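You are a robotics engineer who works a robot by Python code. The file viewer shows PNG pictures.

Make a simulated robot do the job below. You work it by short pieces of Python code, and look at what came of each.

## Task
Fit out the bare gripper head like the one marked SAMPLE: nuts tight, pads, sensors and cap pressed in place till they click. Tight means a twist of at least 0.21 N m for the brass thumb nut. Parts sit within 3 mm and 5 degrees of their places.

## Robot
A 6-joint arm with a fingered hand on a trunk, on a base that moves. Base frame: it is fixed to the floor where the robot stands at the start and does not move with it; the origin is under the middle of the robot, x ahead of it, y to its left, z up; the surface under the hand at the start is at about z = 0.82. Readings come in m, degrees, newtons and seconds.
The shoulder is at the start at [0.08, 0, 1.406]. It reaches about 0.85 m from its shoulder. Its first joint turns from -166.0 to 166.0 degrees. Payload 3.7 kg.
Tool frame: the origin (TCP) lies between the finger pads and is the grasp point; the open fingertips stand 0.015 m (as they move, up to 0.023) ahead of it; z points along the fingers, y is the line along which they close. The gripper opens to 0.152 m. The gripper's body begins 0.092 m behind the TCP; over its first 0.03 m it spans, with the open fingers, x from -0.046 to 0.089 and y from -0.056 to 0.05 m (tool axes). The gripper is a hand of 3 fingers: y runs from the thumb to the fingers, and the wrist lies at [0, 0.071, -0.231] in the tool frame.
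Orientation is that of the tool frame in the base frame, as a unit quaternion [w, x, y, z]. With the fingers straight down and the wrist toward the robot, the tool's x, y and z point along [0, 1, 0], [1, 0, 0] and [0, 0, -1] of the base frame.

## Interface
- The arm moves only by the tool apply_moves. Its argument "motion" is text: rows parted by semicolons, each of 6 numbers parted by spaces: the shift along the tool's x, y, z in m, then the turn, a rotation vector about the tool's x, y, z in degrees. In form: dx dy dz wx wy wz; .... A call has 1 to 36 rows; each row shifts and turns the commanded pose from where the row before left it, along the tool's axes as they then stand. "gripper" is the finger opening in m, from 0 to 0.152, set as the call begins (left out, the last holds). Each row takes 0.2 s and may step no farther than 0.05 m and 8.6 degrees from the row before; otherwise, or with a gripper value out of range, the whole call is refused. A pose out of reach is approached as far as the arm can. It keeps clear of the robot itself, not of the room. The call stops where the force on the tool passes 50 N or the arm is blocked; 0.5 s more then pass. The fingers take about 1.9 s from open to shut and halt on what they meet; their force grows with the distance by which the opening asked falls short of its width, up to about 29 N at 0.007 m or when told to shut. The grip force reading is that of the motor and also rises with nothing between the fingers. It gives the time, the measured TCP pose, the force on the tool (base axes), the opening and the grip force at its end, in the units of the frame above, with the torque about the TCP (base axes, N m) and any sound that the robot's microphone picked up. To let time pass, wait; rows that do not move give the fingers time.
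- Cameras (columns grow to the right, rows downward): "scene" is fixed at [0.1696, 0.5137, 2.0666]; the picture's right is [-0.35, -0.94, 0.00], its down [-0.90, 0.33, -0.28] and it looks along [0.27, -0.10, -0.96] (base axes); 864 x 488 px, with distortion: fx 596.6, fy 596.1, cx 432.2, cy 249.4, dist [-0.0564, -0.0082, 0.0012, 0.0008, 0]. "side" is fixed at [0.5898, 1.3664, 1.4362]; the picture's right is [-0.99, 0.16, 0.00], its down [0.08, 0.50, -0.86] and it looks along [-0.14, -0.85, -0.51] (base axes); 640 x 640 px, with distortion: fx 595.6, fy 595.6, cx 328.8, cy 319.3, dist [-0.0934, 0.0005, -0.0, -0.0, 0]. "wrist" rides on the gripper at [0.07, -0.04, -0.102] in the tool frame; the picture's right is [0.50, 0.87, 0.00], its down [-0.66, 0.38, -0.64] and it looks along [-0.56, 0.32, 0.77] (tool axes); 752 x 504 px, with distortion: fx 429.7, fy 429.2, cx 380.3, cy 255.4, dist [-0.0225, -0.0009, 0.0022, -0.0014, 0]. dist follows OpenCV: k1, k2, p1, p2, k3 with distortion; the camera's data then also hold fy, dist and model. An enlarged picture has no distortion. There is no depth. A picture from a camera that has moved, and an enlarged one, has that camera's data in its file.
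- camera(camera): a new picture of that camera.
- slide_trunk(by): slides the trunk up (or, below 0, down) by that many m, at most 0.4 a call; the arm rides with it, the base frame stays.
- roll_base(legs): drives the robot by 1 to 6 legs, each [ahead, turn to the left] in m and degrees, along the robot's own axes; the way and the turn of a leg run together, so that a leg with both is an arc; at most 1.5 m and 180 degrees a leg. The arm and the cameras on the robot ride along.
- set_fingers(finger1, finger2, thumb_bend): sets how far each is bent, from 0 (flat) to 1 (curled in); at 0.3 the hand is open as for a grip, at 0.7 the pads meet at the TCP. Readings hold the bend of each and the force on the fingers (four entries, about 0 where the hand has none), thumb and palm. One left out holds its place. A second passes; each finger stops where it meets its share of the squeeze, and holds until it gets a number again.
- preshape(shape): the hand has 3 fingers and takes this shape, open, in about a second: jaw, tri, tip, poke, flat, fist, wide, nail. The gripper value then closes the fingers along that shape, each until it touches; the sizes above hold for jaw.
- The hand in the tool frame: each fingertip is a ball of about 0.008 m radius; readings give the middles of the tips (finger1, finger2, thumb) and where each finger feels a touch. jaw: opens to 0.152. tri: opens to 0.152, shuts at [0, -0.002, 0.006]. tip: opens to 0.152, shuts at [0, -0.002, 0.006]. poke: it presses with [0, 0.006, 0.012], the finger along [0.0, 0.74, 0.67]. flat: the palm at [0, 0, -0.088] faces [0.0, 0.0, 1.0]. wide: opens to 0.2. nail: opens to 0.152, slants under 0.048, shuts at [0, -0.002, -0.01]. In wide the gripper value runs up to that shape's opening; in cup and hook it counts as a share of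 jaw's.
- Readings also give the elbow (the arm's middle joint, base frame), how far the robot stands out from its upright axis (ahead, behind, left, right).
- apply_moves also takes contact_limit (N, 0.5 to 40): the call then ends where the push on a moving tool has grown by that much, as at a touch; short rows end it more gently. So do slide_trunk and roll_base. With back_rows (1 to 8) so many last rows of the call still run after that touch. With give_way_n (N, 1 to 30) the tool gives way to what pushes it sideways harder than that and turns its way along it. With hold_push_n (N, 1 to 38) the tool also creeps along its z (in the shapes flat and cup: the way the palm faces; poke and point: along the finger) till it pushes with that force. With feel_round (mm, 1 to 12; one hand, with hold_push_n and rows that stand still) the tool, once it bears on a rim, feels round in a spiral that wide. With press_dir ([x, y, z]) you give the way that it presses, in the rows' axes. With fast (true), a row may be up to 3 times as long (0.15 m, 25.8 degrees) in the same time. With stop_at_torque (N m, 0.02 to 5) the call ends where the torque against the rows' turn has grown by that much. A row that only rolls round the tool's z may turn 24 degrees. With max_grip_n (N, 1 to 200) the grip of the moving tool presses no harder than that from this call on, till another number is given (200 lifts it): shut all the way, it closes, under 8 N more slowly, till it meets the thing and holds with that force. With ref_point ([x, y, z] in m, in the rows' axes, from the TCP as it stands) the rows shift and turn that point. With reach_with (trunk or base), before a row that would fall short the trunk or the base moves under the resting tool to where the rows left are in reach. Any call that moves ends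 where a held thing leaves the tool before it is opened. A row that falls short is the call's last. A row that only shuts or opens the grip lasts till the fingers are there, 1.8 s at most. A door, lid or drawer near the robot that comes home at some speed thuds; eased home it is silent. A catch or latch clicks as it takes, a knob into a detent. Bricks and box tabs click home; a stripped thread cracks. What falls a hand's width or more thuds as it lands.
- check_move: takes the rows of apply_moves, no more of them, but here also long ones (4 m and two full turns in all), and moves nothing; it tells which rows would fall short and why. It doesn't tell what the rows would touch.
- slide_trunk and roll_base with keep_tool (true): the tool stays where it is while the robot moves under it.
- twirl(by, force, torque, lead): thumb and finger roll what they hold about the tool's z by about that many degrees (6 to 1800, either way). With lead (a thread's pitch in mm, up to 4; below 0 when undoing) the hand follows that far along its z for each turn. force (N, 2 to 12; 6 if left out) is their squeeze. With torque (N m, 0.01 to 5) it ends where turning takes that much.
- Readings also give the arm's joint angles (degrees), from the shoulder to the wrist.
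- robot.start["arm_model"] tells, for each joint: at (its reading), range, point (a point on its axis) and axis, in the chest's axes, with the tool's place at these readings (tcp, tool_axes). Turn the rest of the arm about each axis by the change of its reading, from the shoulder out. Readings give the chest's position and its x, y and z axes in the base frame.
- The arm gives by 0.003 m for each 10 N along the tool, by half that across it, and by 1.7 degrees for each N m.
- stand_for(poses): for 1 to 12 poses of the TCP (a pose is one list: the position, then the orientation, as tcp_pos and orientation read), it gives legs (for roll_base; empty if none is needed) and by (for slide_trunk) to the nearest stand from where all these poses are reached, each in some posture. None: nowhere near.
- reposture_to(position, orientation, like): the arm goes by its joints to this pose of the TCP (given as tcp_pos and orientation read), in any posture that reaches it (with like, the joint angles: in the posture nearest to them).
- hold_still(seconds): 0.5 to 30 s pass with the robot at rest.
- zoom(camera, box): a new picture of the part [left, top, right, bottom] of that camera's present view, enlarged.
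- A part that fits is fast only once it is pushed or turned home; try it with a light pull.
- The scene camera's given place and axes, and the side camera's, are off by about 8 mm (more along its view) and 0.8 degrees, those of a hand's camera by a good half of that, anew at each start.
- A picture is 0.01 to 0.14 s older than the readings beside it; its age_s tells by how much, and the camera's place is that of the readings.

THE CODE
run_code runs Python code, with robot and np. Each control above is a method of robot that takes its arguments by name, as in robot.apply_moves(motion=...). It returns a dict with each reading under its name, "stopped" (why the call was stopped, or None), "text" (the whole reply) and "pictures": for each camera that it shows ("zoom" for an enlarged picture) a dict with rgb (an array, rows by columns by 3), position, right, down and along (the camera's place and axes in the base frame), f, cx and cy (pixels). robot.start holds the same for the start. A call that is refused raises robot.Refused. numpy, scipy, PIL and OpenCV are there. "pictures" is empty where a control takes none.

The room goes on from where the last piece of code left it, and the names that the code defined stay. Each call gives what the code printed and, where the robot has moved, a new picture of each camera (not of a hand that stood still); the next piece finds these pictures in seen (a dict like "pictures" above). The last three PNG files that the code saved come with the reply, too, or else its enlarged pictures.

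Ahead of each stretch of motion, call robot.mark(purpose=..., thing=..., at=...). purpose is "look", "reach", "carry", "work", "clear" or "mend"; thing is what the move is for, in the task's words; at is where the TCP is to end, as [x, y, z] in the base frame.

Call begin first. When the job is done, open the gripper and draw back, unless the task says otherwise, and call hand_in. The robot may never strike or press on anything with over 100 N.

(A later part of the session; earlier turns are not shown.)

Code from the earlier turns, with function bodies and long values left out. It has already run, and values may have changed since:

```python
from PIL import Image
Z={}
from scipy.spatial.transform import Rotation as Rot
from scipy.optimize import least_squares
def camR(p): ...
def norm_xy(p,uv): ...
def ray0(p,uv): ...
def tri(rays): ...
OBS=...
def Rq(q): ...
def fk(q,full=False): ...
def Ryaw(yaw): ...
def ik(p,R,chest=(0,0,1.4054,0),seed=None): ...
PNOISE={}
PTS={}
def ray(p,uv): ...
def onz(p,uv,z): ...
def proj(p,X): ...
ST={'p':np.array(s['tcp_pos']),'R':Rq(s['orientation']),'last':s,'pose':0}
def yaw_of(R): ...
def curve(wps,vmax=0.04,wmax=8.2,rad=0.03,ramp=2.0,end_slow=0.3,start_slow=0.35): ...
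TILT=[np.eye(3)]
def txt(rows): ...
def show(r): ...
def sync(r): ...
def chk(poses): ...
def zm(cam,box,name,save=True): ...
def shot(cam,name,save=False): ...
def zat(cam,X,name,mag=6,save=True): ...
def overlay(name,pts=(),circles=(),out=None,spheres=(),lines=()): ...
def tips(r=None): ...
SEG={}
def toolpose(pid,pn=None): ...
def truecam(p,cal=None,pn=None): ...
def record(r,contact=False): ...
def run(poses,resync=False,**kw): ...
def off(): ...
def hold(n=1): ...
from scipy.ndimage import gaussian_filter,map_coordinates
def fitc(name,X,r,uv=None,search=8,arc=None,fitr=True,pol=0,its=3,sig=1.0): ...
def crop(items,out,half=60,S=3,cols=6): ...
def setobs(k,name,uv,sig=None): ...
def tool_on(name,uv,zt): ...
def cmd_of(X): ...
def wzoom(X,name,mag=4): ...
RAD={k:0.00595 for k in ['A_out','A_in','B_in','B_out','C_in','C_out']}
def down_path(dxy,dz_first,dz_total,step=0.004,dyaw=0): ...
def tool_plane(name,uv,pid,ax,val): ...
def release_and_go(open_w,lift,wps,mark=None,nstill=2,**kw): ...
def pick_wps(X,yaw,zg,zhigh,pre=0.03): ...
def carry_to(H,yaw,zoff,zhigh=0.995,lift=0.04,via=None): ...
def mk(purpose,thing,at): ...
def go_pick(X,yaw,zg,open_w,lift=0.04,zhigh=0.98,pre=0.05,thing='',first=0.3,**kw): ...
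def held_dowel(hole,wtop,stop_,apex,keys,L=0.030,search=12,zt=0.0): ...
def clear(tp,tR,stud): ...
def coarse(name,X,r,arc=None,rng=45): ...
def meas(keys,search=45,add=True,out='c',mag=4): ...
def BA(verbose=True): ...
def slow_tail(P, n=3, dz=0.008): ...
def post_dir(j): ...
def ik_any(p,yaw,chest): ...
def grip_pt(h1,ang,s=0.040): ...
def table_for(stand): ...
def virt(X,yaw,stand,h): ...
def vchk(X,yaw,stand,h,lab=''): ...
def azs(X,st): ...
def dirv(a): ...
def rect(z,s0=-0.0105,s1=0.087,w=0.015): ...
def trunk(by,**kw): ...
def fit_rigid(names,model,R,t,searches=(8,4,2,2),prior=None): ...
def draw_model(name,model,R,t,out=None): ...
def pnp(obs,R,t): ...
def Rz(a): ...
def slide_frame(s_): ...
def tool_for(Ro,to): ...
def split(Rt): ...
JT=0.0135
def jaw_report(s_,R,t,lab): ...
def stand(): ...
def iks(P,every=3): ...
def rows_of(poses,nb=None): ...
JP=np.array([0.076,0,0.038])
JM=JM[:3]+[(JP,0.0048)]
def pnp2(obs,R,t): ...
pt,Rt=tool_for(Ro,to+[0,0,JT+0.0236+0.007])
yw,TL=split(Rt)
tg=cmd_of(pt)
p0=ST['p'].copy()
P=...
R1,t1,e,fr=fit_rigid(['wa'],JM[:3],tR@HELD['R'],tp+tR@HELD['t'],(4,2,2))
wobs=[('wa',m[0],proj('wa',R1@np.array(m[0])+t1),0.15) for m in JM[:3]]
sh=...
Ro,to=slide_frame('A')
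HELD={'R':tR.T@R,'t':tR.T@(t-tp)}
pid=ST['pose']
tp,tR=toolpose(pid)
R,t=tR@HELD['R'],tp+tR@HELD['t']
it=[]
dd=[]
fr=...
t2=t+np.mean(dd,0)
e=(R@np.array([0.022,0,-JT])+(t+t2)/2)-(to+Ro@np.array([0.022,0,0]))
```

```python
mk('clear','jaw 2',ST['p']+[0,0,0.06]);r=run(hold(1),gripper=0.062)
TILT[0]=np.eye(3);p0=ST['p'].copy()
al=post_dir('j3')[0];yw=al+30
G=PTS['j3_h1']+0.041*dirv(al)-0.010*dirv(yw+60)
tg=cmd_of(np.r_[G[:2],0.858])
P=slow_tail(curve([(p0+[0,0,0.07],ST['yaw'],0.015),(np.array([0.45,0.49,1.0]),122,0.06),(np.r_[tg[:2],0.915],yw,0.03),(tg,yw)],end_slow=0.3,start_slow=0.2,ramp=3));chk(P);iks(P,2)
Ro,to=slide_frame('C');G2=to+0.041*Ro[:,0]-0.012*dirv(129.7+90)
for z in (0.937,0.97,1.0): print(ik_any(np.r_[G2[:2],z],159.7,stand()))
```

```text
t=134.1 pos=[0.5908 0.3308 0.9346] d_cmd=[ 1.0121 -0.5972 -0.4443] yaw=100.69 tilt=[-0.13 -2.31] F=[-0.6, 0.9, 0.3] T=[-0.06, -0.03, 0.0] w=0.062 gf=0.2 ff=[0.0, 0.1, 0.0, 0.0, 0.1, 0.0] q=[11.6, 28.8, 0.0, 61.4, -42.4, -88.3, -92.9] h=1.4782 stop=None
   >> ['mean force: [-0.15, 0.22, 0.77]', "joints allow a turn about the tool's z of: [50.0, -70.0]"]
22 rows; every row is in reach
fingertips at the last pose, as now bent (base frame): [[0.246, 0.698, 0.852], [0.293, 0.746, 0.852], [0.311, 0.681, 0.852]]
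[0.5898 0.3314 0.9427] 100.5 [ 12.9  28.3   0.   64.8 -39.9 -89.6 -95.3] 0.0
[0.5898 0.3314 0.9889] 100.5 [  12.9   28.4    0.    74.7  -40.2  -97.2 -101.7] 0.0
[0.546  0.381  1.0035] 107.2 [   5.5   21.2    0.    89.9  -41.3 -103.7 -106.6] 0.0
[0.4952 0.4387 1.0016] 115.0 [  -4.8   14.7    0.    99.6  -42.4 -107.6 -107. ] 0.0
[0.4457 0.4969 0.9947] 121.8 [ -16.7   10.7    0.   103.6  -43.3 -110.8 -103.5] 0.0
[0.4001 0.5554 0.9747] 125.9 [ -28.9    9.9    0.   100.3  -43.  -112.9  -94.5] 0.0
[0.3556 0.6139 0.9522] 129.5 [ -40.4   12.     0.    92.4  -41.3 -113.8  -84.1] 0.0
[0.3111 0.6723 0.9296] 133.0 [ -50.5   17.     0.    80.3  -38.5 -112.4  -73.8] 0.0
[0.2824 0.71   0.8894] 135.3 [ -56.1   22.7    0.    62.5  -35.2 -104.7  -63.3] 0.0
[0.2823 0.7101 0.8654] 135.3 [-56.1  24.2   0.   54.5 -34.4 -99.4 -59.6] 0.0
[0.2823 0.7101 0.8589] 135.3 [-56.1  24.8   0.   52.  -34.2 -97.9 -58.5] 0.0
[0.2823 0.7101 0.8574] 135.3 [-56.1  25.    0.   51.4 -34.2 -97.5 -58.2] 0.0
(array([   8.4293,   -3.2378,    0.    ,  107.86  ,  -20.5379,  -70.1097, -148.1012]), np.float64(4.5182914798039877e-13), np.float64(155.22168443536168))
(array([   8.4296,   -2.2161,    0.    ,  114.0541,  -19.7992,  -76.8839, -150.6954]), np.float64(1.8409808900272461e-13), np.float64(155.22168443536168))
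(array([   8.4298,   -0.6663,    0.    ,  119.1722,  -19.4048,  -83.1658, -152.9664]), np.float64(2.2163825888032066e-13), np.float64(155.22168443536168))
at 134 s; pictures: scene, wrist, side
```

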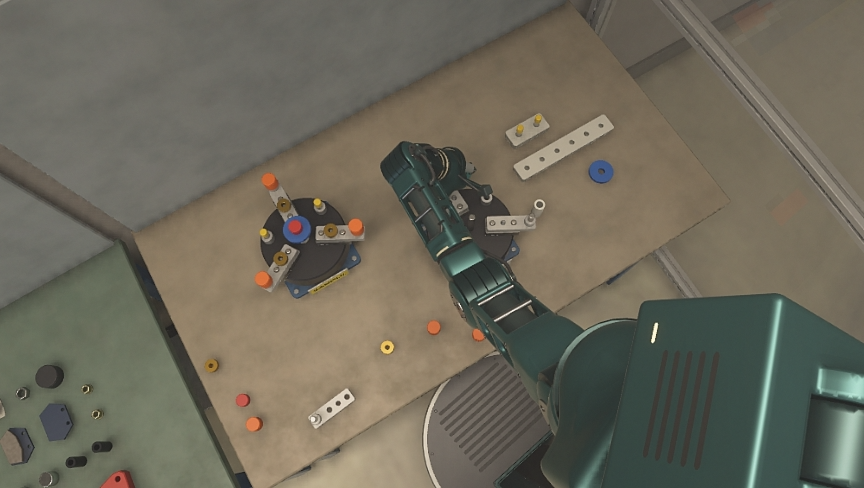

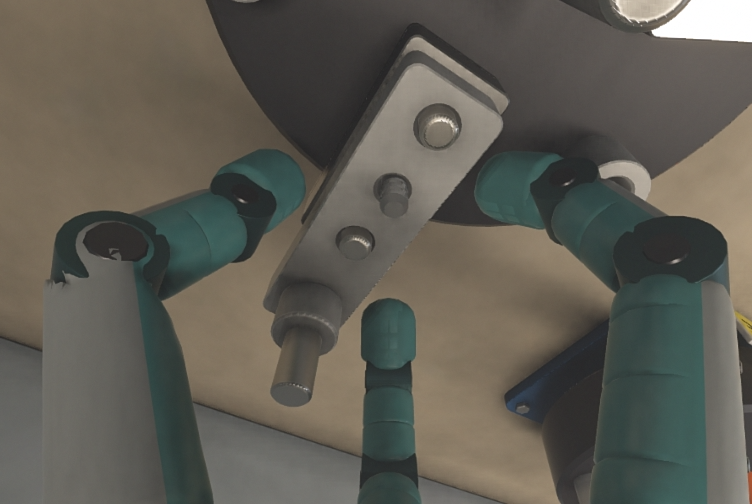

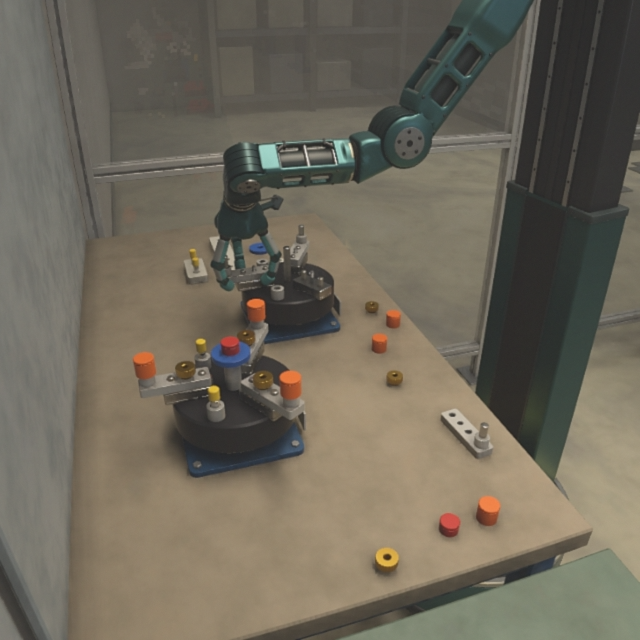

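```python
mk('reach','jaw 3',np.r_[G[:2],0.8365])
P=slow_tail(curve([(p0+[0,0,0.07],ST['yaw'],0.015),(np.array([0.46,0.47,0.998]),130,0.06),(np.r_[tg[:2],0.908],yw,0.025),(tg,yw)],end_slow=0.3,start_slow=0.2,ramp=3));chk(P)
r=run(P,gripper=0.064)
meas(['j3_h1','j3_h2'],search=40);BA(False);pid=ST['pose'];print(PNOISE[pid][:3]*1000,SEG[ST['seg']]*1000)
tp,tR=toolpose(pid);G=PTS['j3_h1']+0.041*dirv(al)-0.010*dirv(yw+60);d=G-tp;print('err',d*1000,tp)
assert np.linalg.norm(d[:2])<0.004
dz=-d[2]-0.0022
P=down_path(d[:2],0.008,dz-0.005,step=0.005)+[(ST['p']+[d[0],d[1],-dz+0.002],ST['yaw']),(ST['p']+[d[0],d[1],-dz],ST['yaw'])]
r=run(P,contact_limit=8)
r=run(hold(4),gripper=0.0,max_grip_n=14);print(r['fingertips'])
p=zm('wrist',[210,40,560,410],'wa');p=zat('side',ST['p']+[0,0,0.005],'sa')
```

```text
22 rows; every row is in reach
fingertips at the last pose, as now bent (base frame): [[0.246, 0.698, 0.852], [0.293, 0.746, 0.852], [0.312, 0.681, 0.852]]
t=138.7 pos=[0.2831 0.709  0.8591] d_cmd=[ 0.8085 -1.1335  1.7495] yaw=135.28 tilt=[-0.24  0.27] F=[0.0, 0.0, 0.3] T=[0.01, -0.02, 0.01] w=0.0641 gf=0.0 ff=[0.1, 0.0, 0.1, 0.0, 0.1, 0.0] q=[-56.1, 24.5, 0.0, 52.5, -34.1, -97.8, -58.5] h=1.4782 stop=None
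   >> ["joints allow a turn about the tool's z of: [240.0, -100.0]"]
j3_h1 d [0.49 1.04 0.  ] dia 12.47 rms 0.23 in 1.0
j3_h2 d [0.36 1.01 0.  ] dia 11.08 rms 0.19 in 1.0
[ 0.6251 -1.078   1.1034] [ 0.888  -0.2566  0.836 ]
err [  0.4683   1.1892 -25.1687] [0.2829 0.7091 0.8585]
t=140.2 pos=[0.2814 0.71   0.8351] d_cmd=[-1.3598 -1.3227  0.7182] yaw=135.28 tilt=[-0.24  0.27] F=[0.2, -0.2, 1.5] T=[-0.03, 0.03, -0.01] w=0.0641 gf=0.0 ff=[0.5, 0.0, 0.0, 0.0, 0.1, 0.0] q=[-56.0, 27.8, 0.0, 41.2, -33.7, -91.2, -54.1] h=1.4782 stop=None
   >> ['touch: [[0.0364, 0.0173, 0.0159], -, -]', "joints allow a turn about the tool's z of: [20.0, -100.0]"]
t=141.5 pos=[0.2838 0.7115 0.8366] d_cmd=[1.0402 0.1773 2.2182] yaw=135.28 tilt=[-0.09  0.21] F=[1.8, -1.8, 1.9] T=[-0.08, -0.06, 0.02] w=0.0365 gf=0.1 ff=[0.1, 0.0, 0.0, 0.1, 3.4, 0.1] q=[-56.1, 28.0, 0.0, 40.9, -33.9, -91.1, -53.9] h=1.4782 stop=None
   >> ['mean force: [0.23, -0.47, 2.07]', 'touch: [-, -, [0.0021, -0.0256, 0.015]]', "joints allow a turn about the tool's z of: [20.0, -100.0]"]
[[0.0288, 0.0177, 0.006], [-0.0237, 0.014, 0.0057], [-0.0005, -0.0241, 0.0068]]
at 142 s; pictures: scene, wrist, side, c.png, wa.png, sa.png
```

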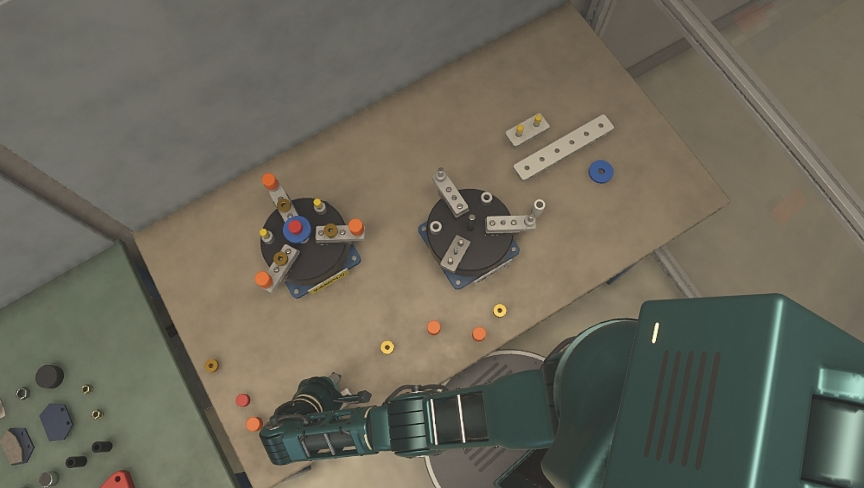

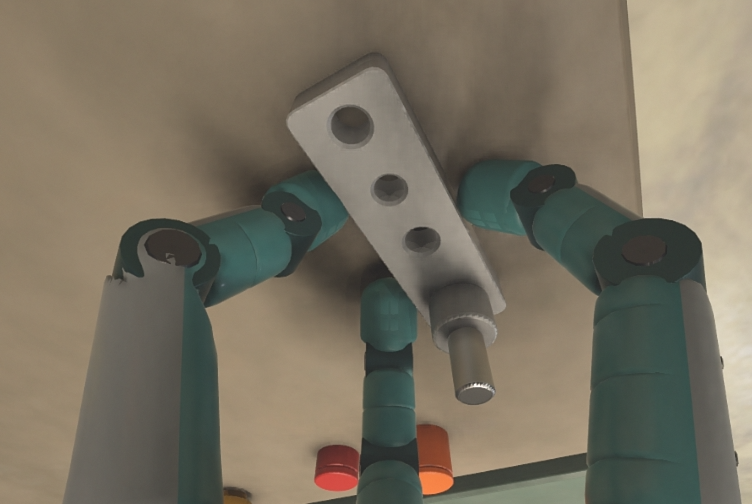

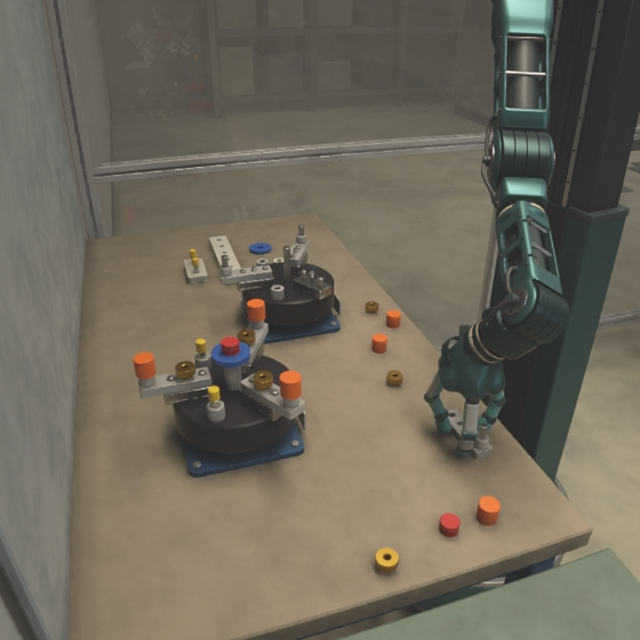

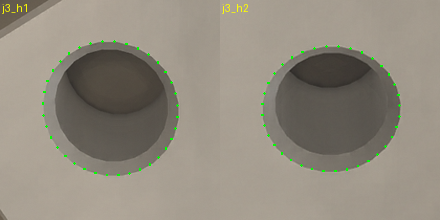

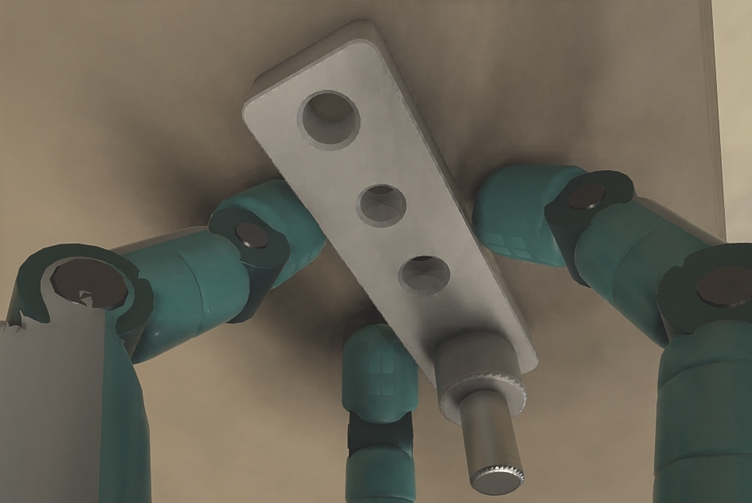

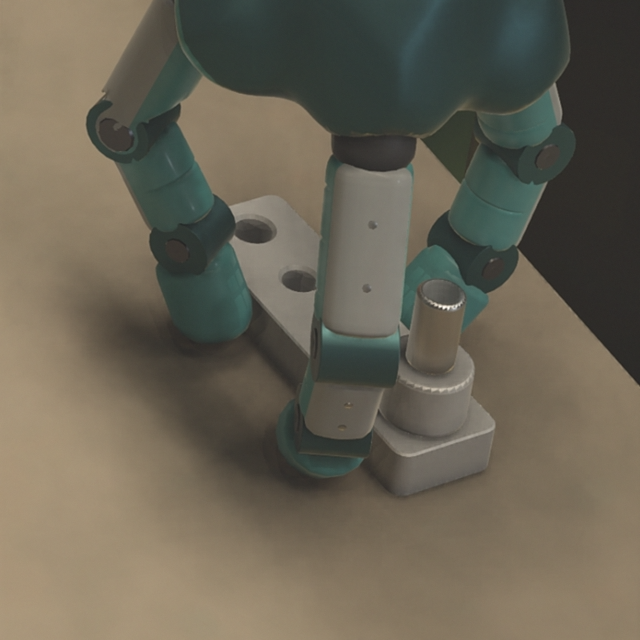

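```python
r=robot.hold_still(seconds=1.0);show(r);print(r['fingertips']);ST['last']=r
p=zm('wrist',[210,40,560,410],'wa');p=zat('side',ST['p']+[0,0,0.005],'sa')
```

```text
t=142.5 pos=[0.2836 0.7118 0.8349] d_cmd=[0.8402 0.4773 0.5182] yaw=135.18 tilt=[-0.13  0.32] F=[0.0, 0.1, 0.7] T=[-0.01, 0.06, -0.02] w=0.0339 gf=14.4 ff=[17.6, 10.3, 0.0, 0.0, 4.9, 0.0] q=[-56.0, 28.0, 0.0, 40.9, -33.7, -91.0, -53.9] h=1.4781 stop=None
   >> ['mean force: [0.59, 0.63, 2.63]', 'touch: [[0.0246, 0.0143, 0.0066], [-0.0095, 0.0106, 0.0057], [0.0053, -0.0138, 0.0026]]']
[[0.0288, 0.0177, 0.006], [-0.0126, 0.0078, 0.004], [-0.0007, -0.0176, 0.0027]]
at 143 s; pictures: scene, wrist, side, wa.png, sa.png
```

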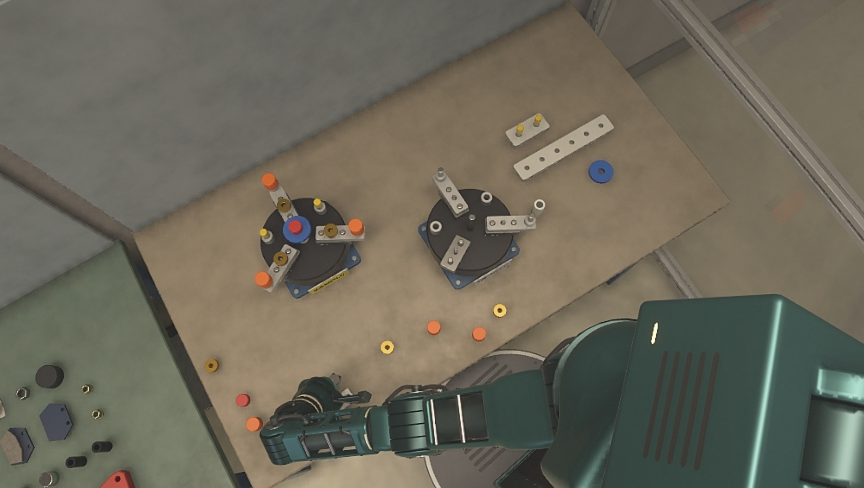

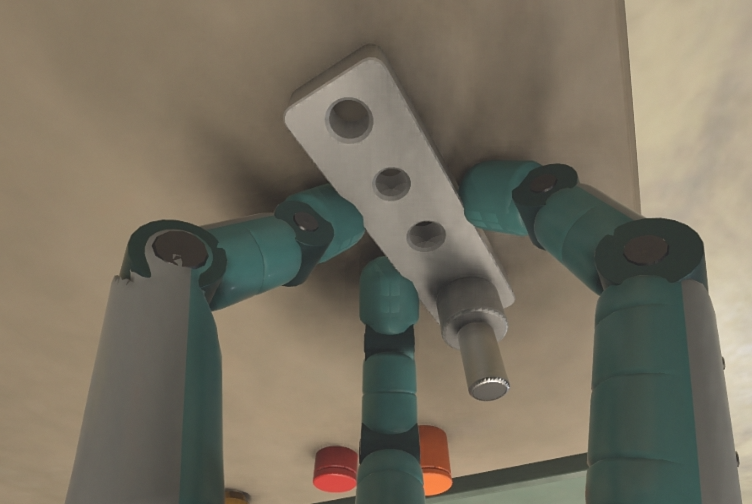

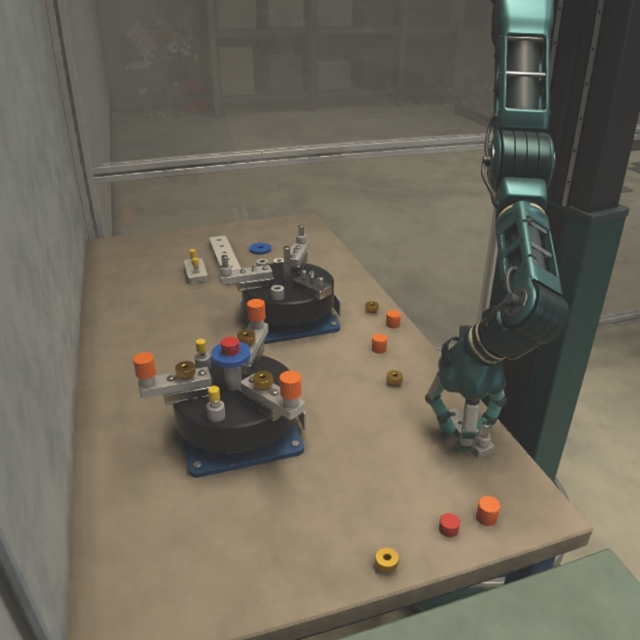

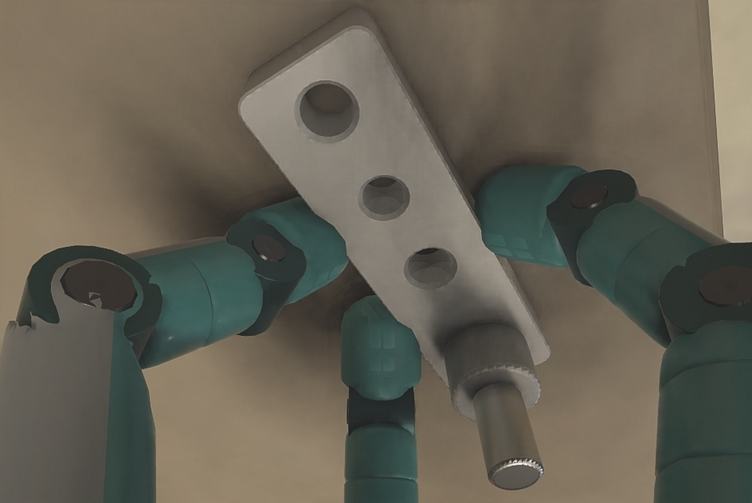

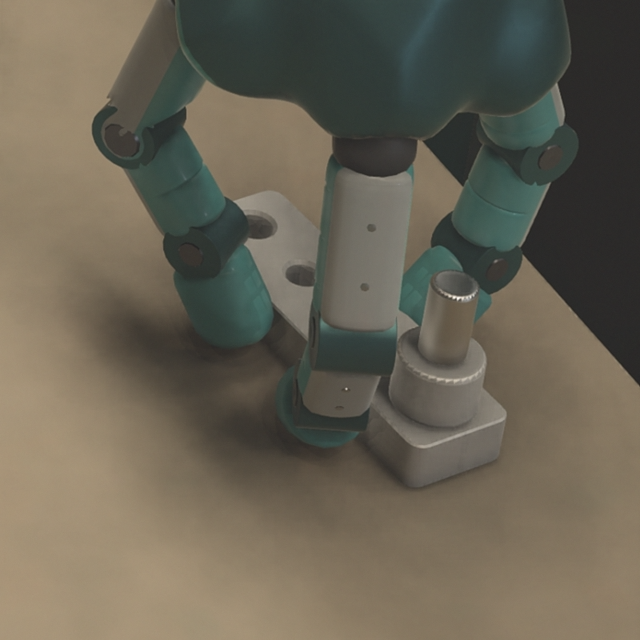

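```python
pid=ST['pose'];tp,tR=toolpose(pid)
R,t,e=pnp([('wa',(0,0,0),(326.5,112)),('wa',(0.022,0,0),(384,198)),('wa',(0.044,0,0),(430,268)),('wa',JP,(516,477))],Rz(al),PTS['j3_h1'])
R1,t1,e,fr=fit_rigid(['wa'],JM[:3],R,t,(3,2,2));print(e,fr)
wobs=[('wa',m[0],proj('wa',R1@np.array(m[0])+t1),0.15) for m in JM[:3]]
R,t,sh,e=pnp2(wobs+[('wa',JP,(516,477),1.0),('sa',JM[0][0],(255,225),1.5),('sa',JM[1][0],(304.5,273),1.0),('sa',JP,(454.5,282.5),0.7)],R1,t1);print(e,sh*1000)
print('origin in tool',tR.T@(t-tp)*1000,'roll,pitch,yaw',Rot.from_matrix(R).as_euler('xyz',degrees=True))
HELD={'R':tR.T@R,'t':tR.T@(t-tp)}
Ro,to=slide_frame('C')
pt,Rt=tool_for(Ro,to+[0,0,JT+0.0236+0.007]);yw,TL=split(Rt);print(pt,yw,np.degrees(Rot.from_matrix(TL).as_rotvec()))
assert np.degrees(Rot.from_matrix(TL).magnitude())<7
TILT[0]=TL;tg=cmd_of(pt);p0=ST['p'].copy()
P=slow_tail(curve([(p0+[0,0,0.05],ST['yaw'],0.025),(np.array([0.36,0.55,0.955]),152,0.05),(tg+0.06*dirv(125)+[0,0,0.018],yw,0.03),(tg+[0,0,0.010],yw,0.008),(tg,yw)],end_slow=0.15,ramp=3,start_slow=0.15),n=2,dz=0.004)
rows,_,_=rows_of(P);c=robot.check_move(motion=txt(rows));print(c['text'][:200]);assert 'every row' in c['text']
mk('carry','jaw 3 to the left slide',pt-[0,0,0.03])
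r=run(P)
p=zm('wrist',[210,40,560,410],'wa');p=zat('side',ST['p']+[0,0,-0.01],'sa');p=zat('scene',ST['p']+[0,0.0,-0.02],'sb')
```

```text
0.05216565211487779 1.0
[ 0.1053  0.0415 -0.1101 -0.2462  0.1517  0.1786 -0.7751  0.2311 -0.3896 -0.3189 -1.2373  0.1268  0.8177  0.0634 -0.6378  0.0508  0.0241] [-0.4465  0.0355  0.0169]
origin in tool [ 31.669  -31.8476   2.3786] roll,pitch,yaw [ -1.3392  -0.1721 106.4264]
[0.4621 0.3805 0.9673] 158.43729245786517 [-0.9859  0.9225  0.0054]
every row is in reach
fingertips at the last pose, as now bent (base frame): [[0.436, 0.359, 0.962], [0.46, 0.395, 0.963], [0.478, 0.374, 0.964]]
t=146.1 pos=[0.4622 0.381  0.9664] d_cmd=[ 0.9924  0.2307 -0.09  ] yaw=158.55 tilt=[-0.94 -1.06] F=[0.4, -0.5, -1.2] T=[-0.03, 0.0, 0.03] w=0.0321 gf=13.3 ff=[14.8, 10.3, 0.0, 0.1, 4.5, 0.0] q=[7.0, -1.6, 0.0, 112.8, -21.9, -78.2, -148.8] h=1.4782 stop=None
   >> ['touch: [[0.0251, 0.015, 0.0054], [-0.0062, 0.009, 0.0067], [0.005, -0.013, 0.0027]]', "joints allow a turn about the tool's z of: [60.0, -20.0]"]
at 146 s; pictures: scene, wrist, side, wa.png, sa.png, sb.png
```

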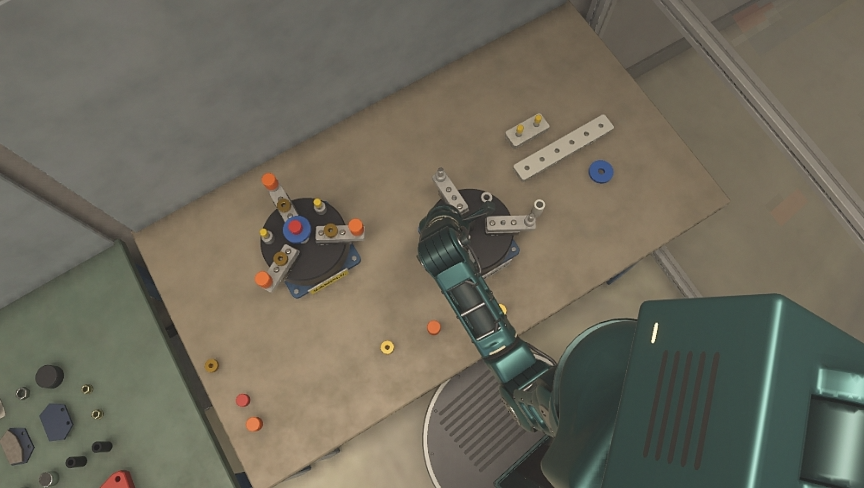

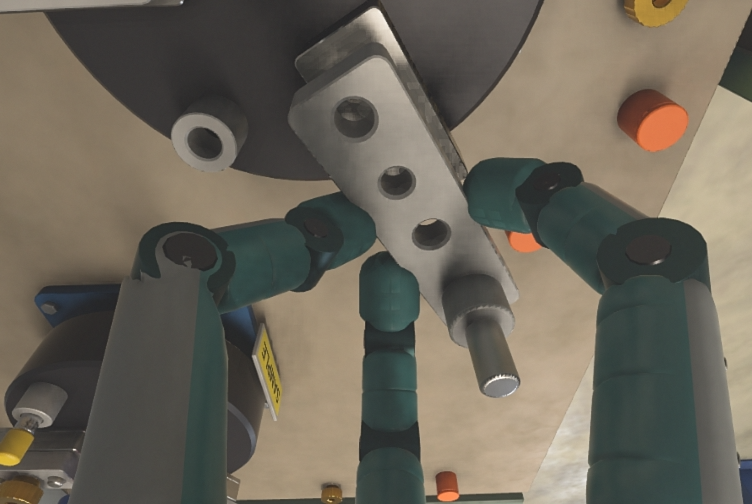

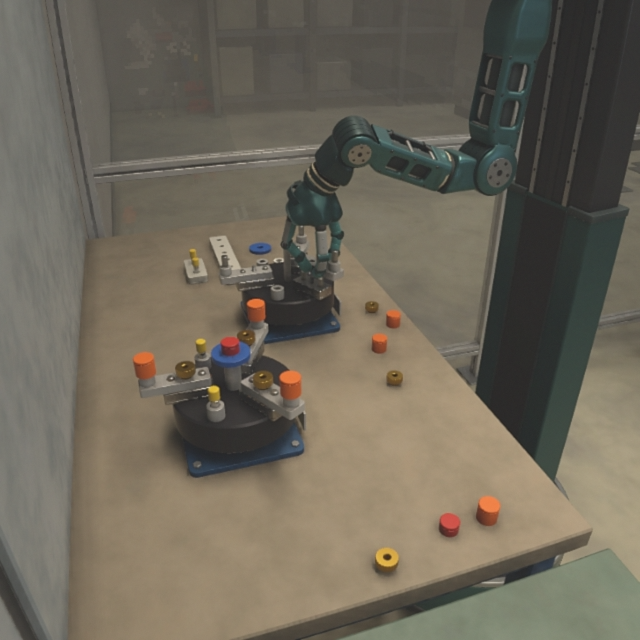

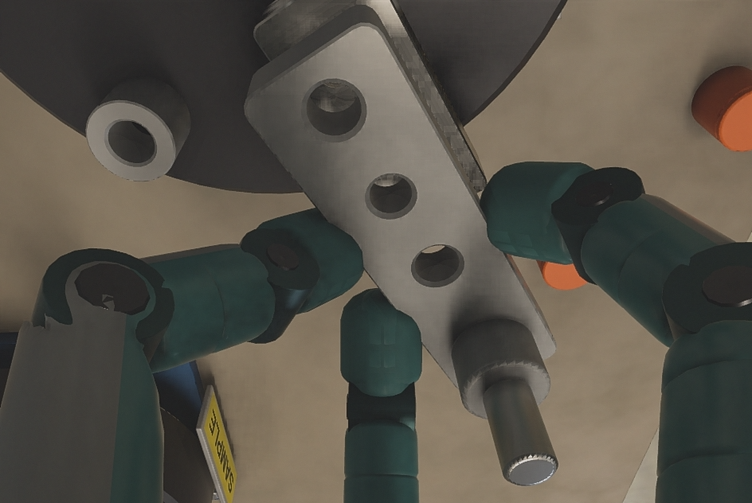

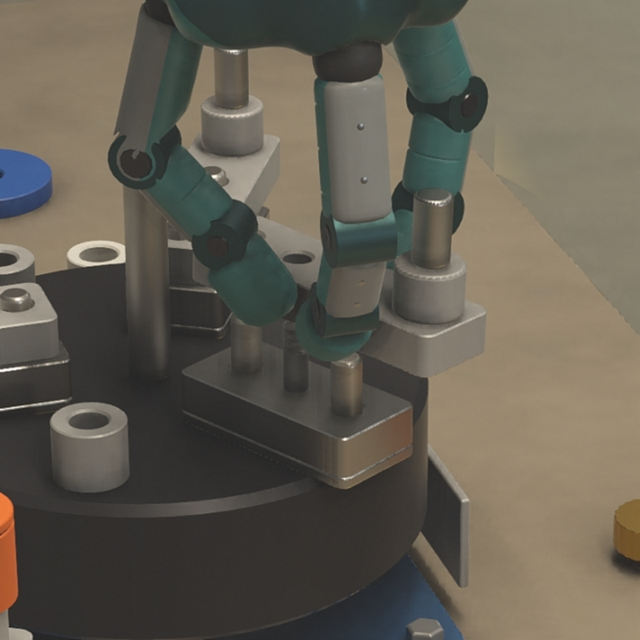

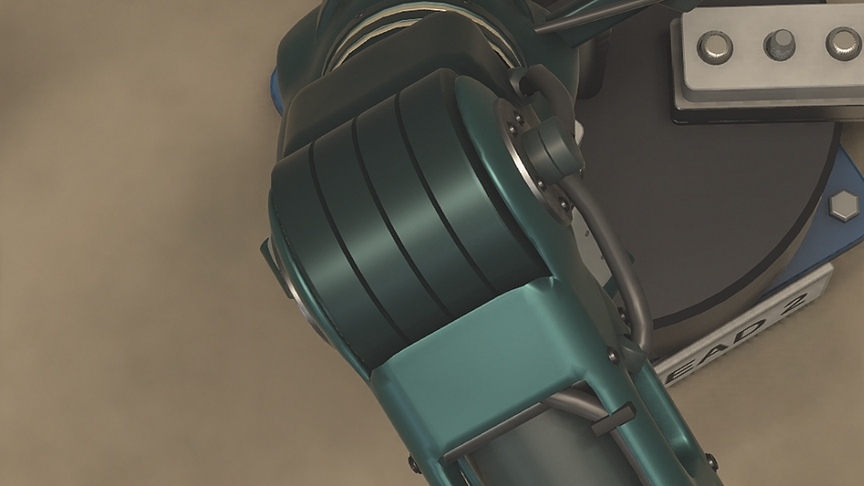

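```python
pid=ST['pose'];RAD['pad1']=0.0118
meas(['S2','pad1',('nut1',[(10,190)])],search=30);BA(False);print(PNOISE[pid][:3]*1000,np.degrees(PNOISE[pid][3:]))
tp,tR=toolpose(pid)
R,t,e=pnp([('wa',(0,0,0),(335.5,109.5)),('wa',(0.022,0,0),(390.5,196)),('wa',(0.044,0,0),(437.5,265.5)),('wa',JP,(531,472))],tR@HELD['R'],tp+tR@HELD['t'])
R1,t1,e,fr=fit_rigid(['wa'],JM[:3],R,t,(3,2,2));print(e,fr)
wobs=[('wa',m[0],proj('wa',R1@np.array(m[0])+t1),0.15) for m in JM[:3]]
R,t,sh,e=pnp2(wobs+[('wa',JP,(531,472),1.0),('sa',JM[1][0],(299,257),0.7),('sa',JP,(433.5,195),0.7)],R1,t1);print(e,sh*1000)
jaw_report('C',R,t,'wrist');jaw_report('C',R,t+sh,'fixed')
draw_model('sa',JM,R,t+sh)
Image.fromarray(shot('wrist','wf')['rgb']).save('wf.png')
a=np.linspace(0,2*np.pi,49)
overlay('wf',circles=[(PTS['S2'],0.0116),(PTS['pad1'],0.012),(PTS['nut1'],0.005),(PTS['sm_sen1'],0.006)]+[(np.r_[PTS[k][:2],0.9395],0.0037) for k in ['C_in','C_out']])
```

```text
S2 d [-0.7  -0.02  0.  ] dia 22.98 rms 0.16 in 0.98
pad1 d [1.15 1.07 0.  ] dia 24.08 rms 0.85 in 0.64
nut1 d [-0.7  -0.09  0.  ] dia 10.26 rms 0.19 in 0.97
[ 1.5609 -0.2656  0.8987] [0.048  0.1004 0.078 ]
0.04721320501504618 1.0
[-0.0898 -0.2269  0.2116  0.2356  0.0932  0.0679 -1.1009 -0.3007 -1.5061  0.4037  1.2377 -0.3391 -0.7049 -0.1337  0.0461] [-0.4934 -0.0936  0.0323]
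wrist underside at stud hole (along,left,up) mm [-0.62  0.67 31.15] rpy [-1.78  1.11  0.37]
fixed underside at stud hole (along,left,up) mm [-0.38  1.11 31.19] rpy [-1.78  1.11  0.37]
at 146 s; pictures: sa_o.png, wf.png, wf_o.png
```

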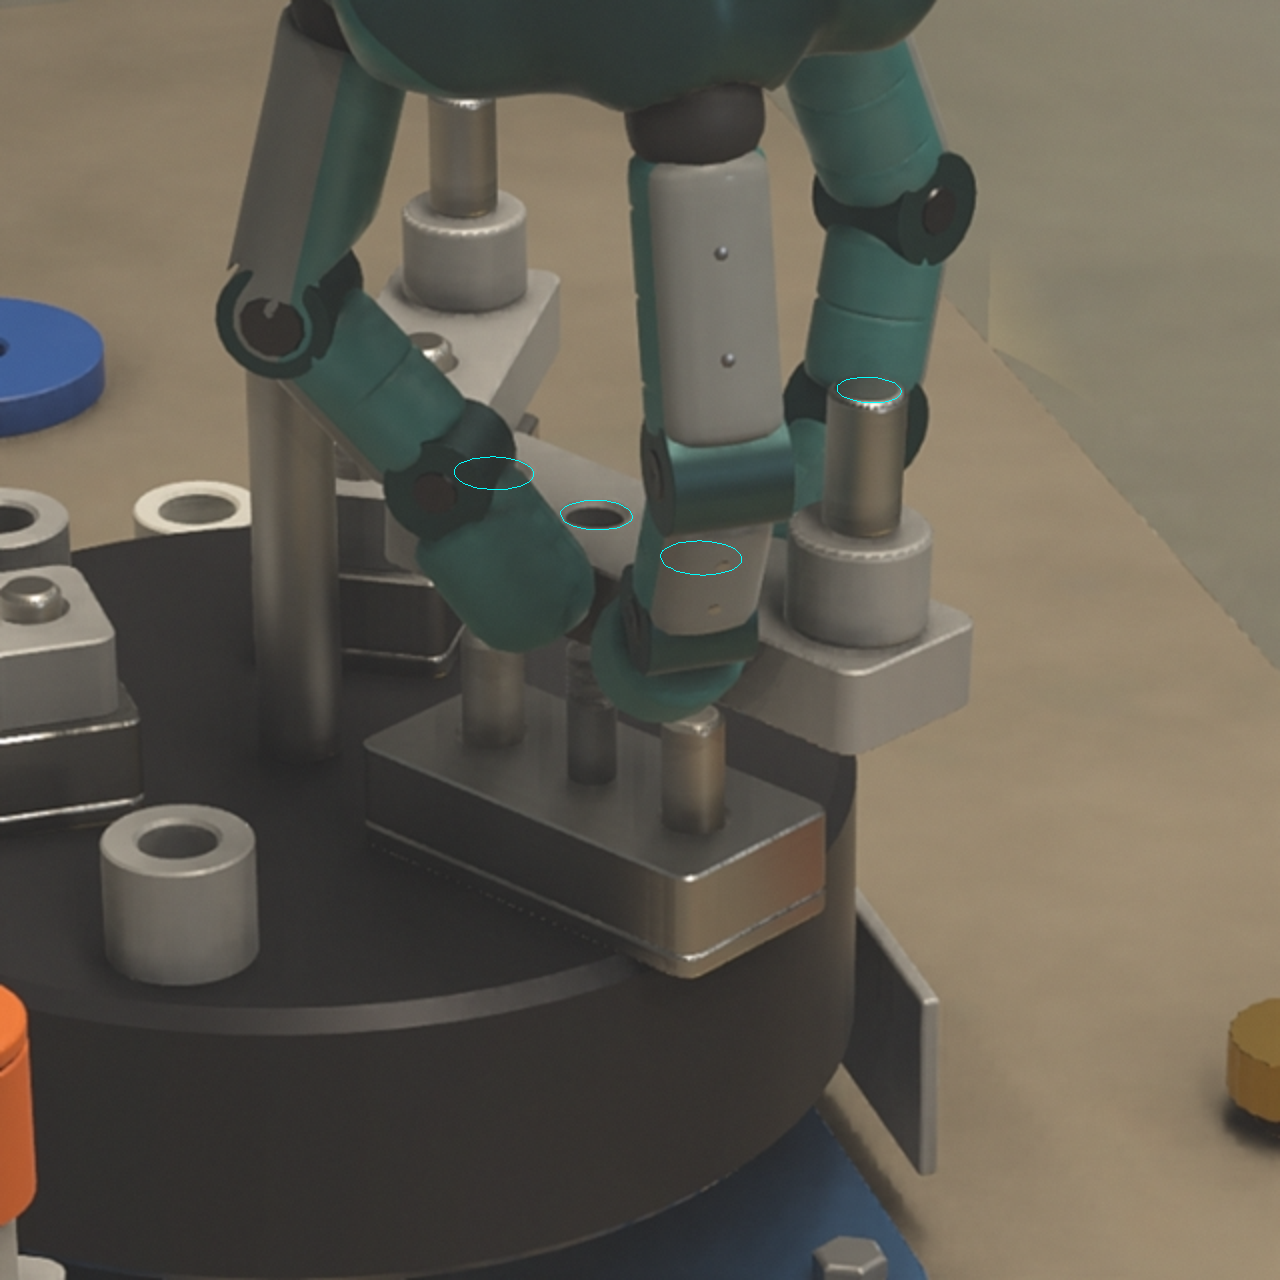

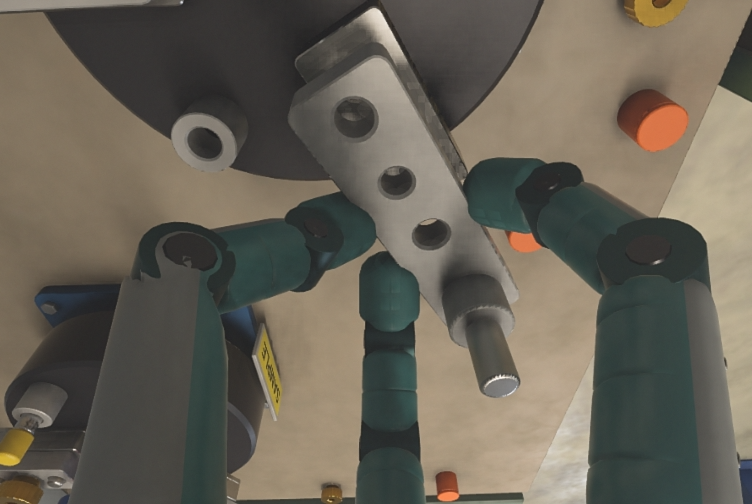

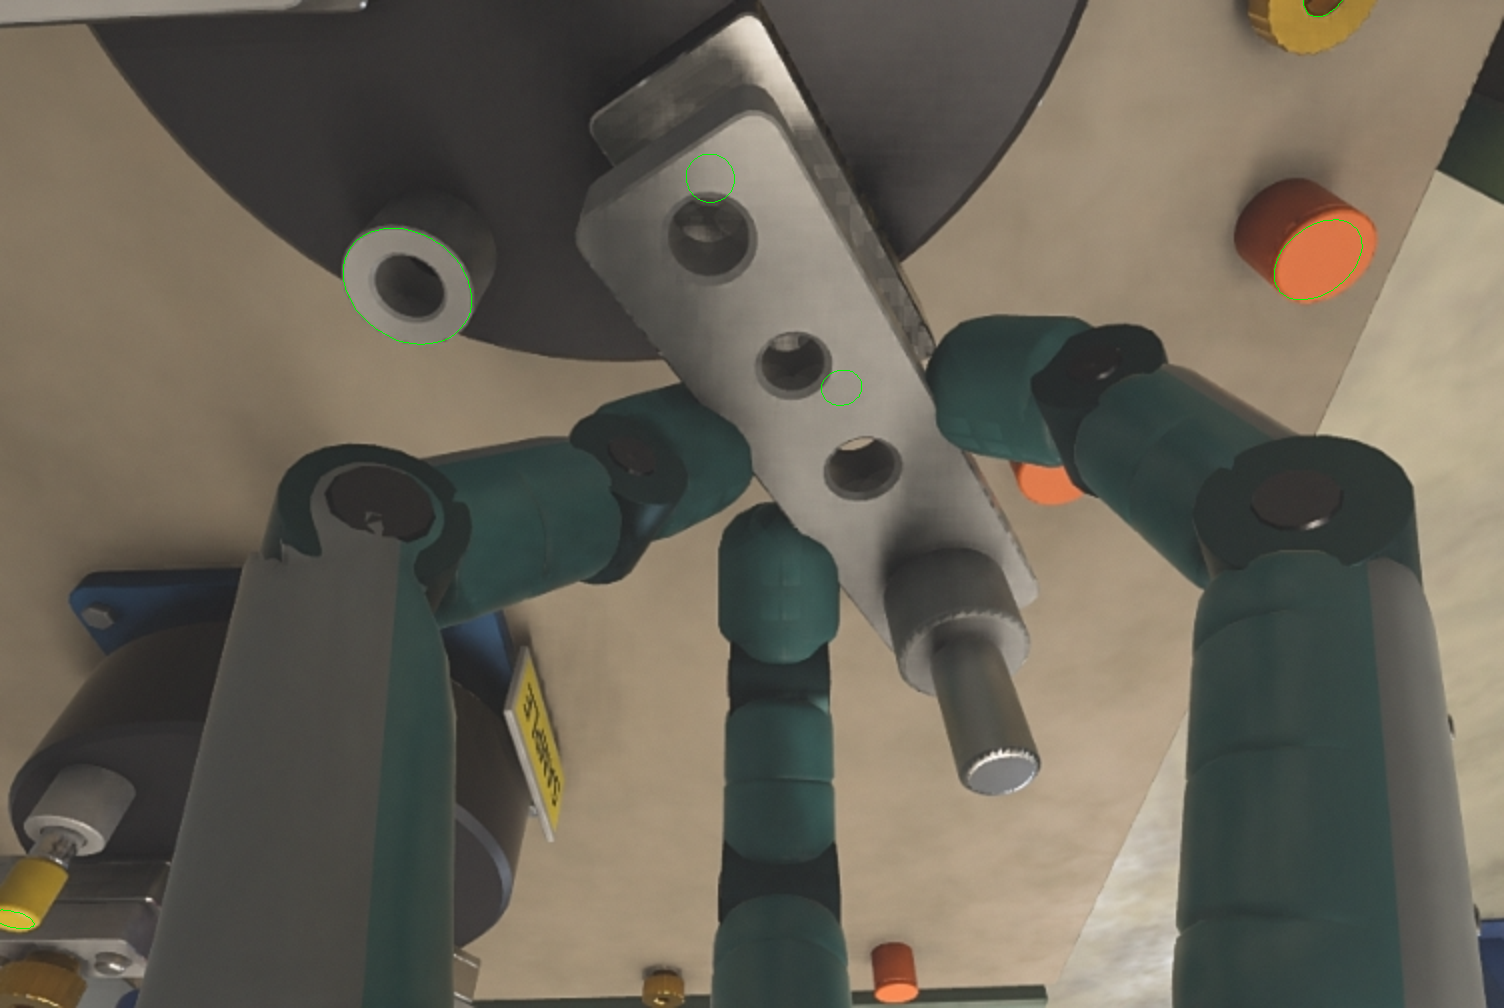

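```python
OBS['pad1']=[o for o in OBS['pad1'] if not o[0].startswith(f'w{pid}_')];BA(False)
tp,tR=toolpose(pid)
R1,t1,e,fr=fit_rigid(['wa'],JM[:3],R,t,(3,2,2))
wobs=[('wa',m[0],proj('wa',R1@np.array(m[0])+t1),0.15) for m in JM[:3]]
R,t,sh,e=pnp2(wobs+[('wa',JP,(531,472),1.0),('sa',JM[1][0],(299,257),0.7),('sa',JP,(433.5,195),0.7)],R1,t1);print(sh*1000)
jaw_report('C',R,t,'wrist');t=t+sh/2
HELD={'R':tR.T@R,'t':tR.T@(t-tp)}
Ro,to=slide_frame('C')
pt,Rt=tool_for(Ro,to+[0,0,JT]);dR=Rt@tR.T;yw,TL=split(dR@ST['R']);d=pt-tp;print(d*1000,yw-ST['yaw'])
TILT[0]=TL
mk('work','jaw 3 onto its stud and dowels',pt)
r=run(down_path(d[:2],0.005,0.005,step=0.0017,dyaw=yw-ST['yaw']),contact_limit=5)
pid=ST['pose'];meas(['S2',('nut1',[(10,190)])],search=30);BA(False);tp,tR=toolpose(pid);p=zm('wrist',[210,40,560,410],'wa',False)
R,t=tR@HELD['R'],tp+tR@HELD['t'];jaw_report('C',R,t,'now')
print('holes still at',[ (proj('wa',R@np.array(m[0])+t)).round(1) for m in JM])
e=(R@np.array([0.022,0,-JT])+t)-(to+Ro@np.array([0.022,0,0]));print(e*1000)
if np.linalg.norm(e[:2])<0.0011:
    r=run(down_path(-e[:2]*0.8,0.002,e[2]+0.001,step=0.0035),contact_limit=6)
p=zat('side',ST['p']+[0,0,-0.005],'sa')
```

```text
[-0.44   -0.2905  0.4487]
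wrist underside at stud hole (along,left,up) mm [-0.39  0.54 30.79] rpy [-1.8   1.13  0.32]
[  1.081    0.8752 -31.0452] -0.36771658116478534
t=147.1 pos=[0.4634 0.3812 0.9609] d_cmd=[ 1.1114 -0.4445 -0.59  ] yaw=158.26 tilt=[-2.72 -1.29] F=[1.0, 0.7, -1.8] T=[0.02, -0.01, 0.03] w=0.0321 gf=13.7 ff=[14.9, 10.3, 0.1, 0.1, 4.6, 0.0] q=[6.9, -0.3, 0.0, 110.6, -21.8, -78.9, -149.0] h=1.4782 stop=None
   >> ['touch: [[0.0244, 0.0144, 0.0062], [-0.0066, 0.0087, 0.0065], [0.0041, -0.0113, 0.0026]]', "joints allow a turn about the tool's z of: [60.0, -20.0]"]
S2 d [-0.86 -0.7   0.  ] dia 22.9 rms 0.13 in 0.99
nut1 d [-2.59  0.54  0.  ] dia 10.26 rms 0.22 in 0.97
now underside at stud hole (along,left,up) mm [ 0.05 -0.37 25.62] rpy [-0.24  0.2   0.28]
holes still at [array([335., 111.]), array([391.9, 196.4]), array([438.4, 266.1]), array([531.4, 472.2])]
[ 0.2394  0.2119 25.6563]
t=149.2 pos=[0.4635 0.3819 0.9362] d_cmd=[1.4029 0.425  1.3662] yaw=158.36 tilt=[-2.63 -1.23] F=[0.5, 0.4, 0.6] T=[-0.02, 0.03, 0.0] w=0.0321 gf=13.9 ff=[15.2, 10.9, 0.0, 0.1, 4.7, 0.0] q=[7.1, -1.1, 0.0, 105.7, -22.2, -73.6, -146.9] h=1.4782 stop=None
   >> ['touch: [[0.0253, 0.0152, 0.006], [-0.0055, 0.0086, 0.007], [0.0052, -0.0125, 0.0016]]', "joints allow a turn about the tool's z of: [70.0, -20.0]"]
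at 149 s; pictures: scene, wrist, side, c.png, sa.png
```

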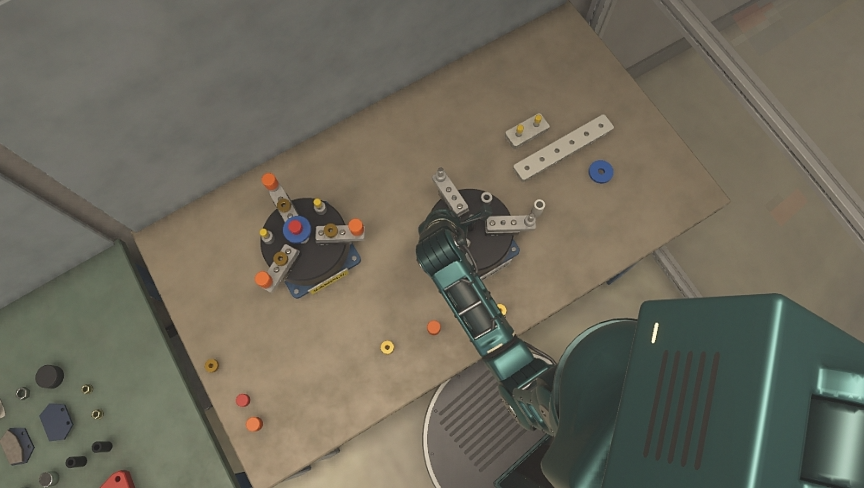

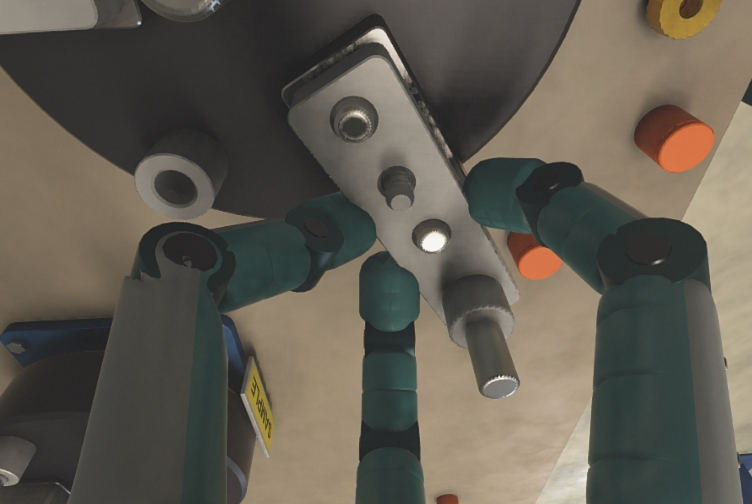

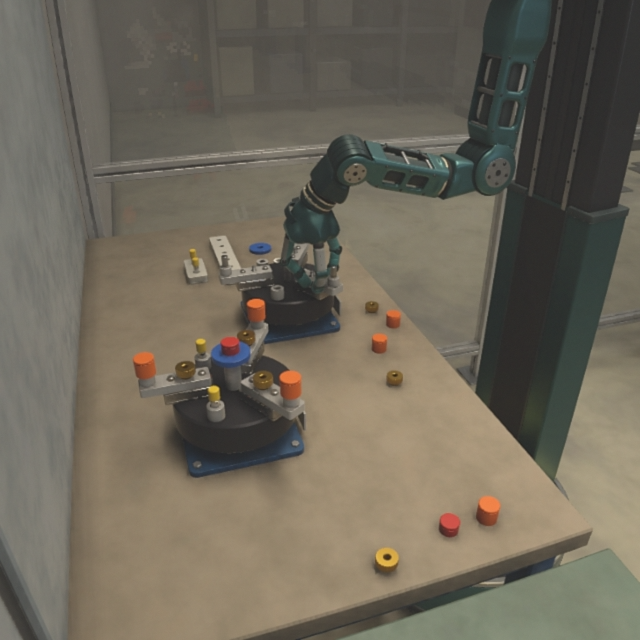

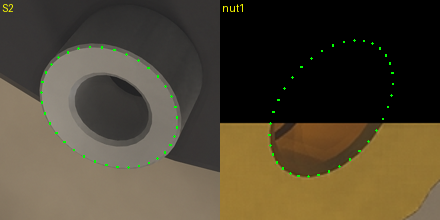

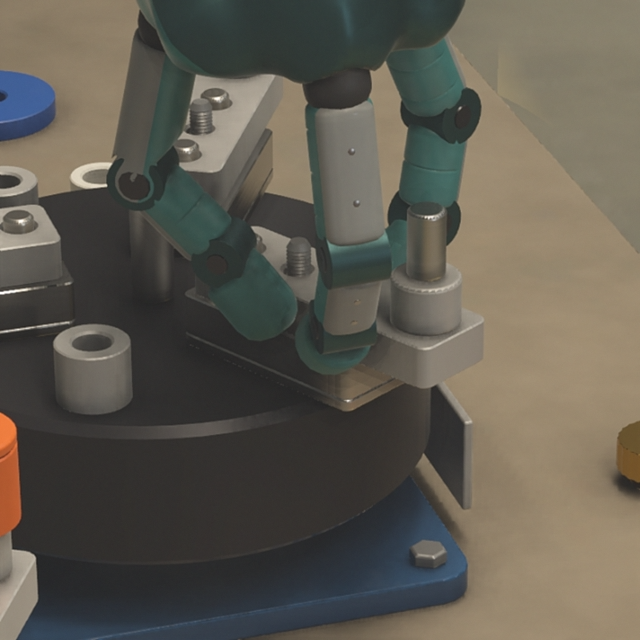

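```python
p=zat('side',PTS['nut2']+[0,0,-0.008],'sn',6,False)
zz=PTS['nut2'];overlay('sn',circles=[(zz,0.0138),(zz-[0,0,0.011],0.0138),(np.r_[zz[:2],0.820],0.008),(np.r_[zz[:2],0.820],0.0001)])
im=Image.open('sn_o.png');c=(proj('sn',zz-[0,0,0.008])*2).astype(int);im.crop((c[0]-200,c[1]-160,c[0]+200,c[1]+160)).resize((1000,800),Image.BICUBIC).save('sn_o.png')
p=zm('wrist',[337,150,462,234],'ws')
c=proj('sd_b1',PTS['C_stud']);g=Z['sd_b1']['rgb'].astype(float).mean(2);u=int(c[0]);col=g[int(c[1])+5:int(c[1])+42,u-3:u+8].mean(1);col-=gaussian_filter(col,3)
f=np.linspace(0.1,0.45,200);a=[abs((col*np.exp(2j*np.pi*x*np.arange(len(col)))).sum()) for x in f];per=1/f[np.argmax(a)]
print('pitch mm',per/abs((proj('sd_b1',PTS['C_stud']-[0,0,0.01])-c)[1])*10)
```

```text
pitch mm 1.275605563809186
at 149 s; pictures: sn_o.png, ws.png
```

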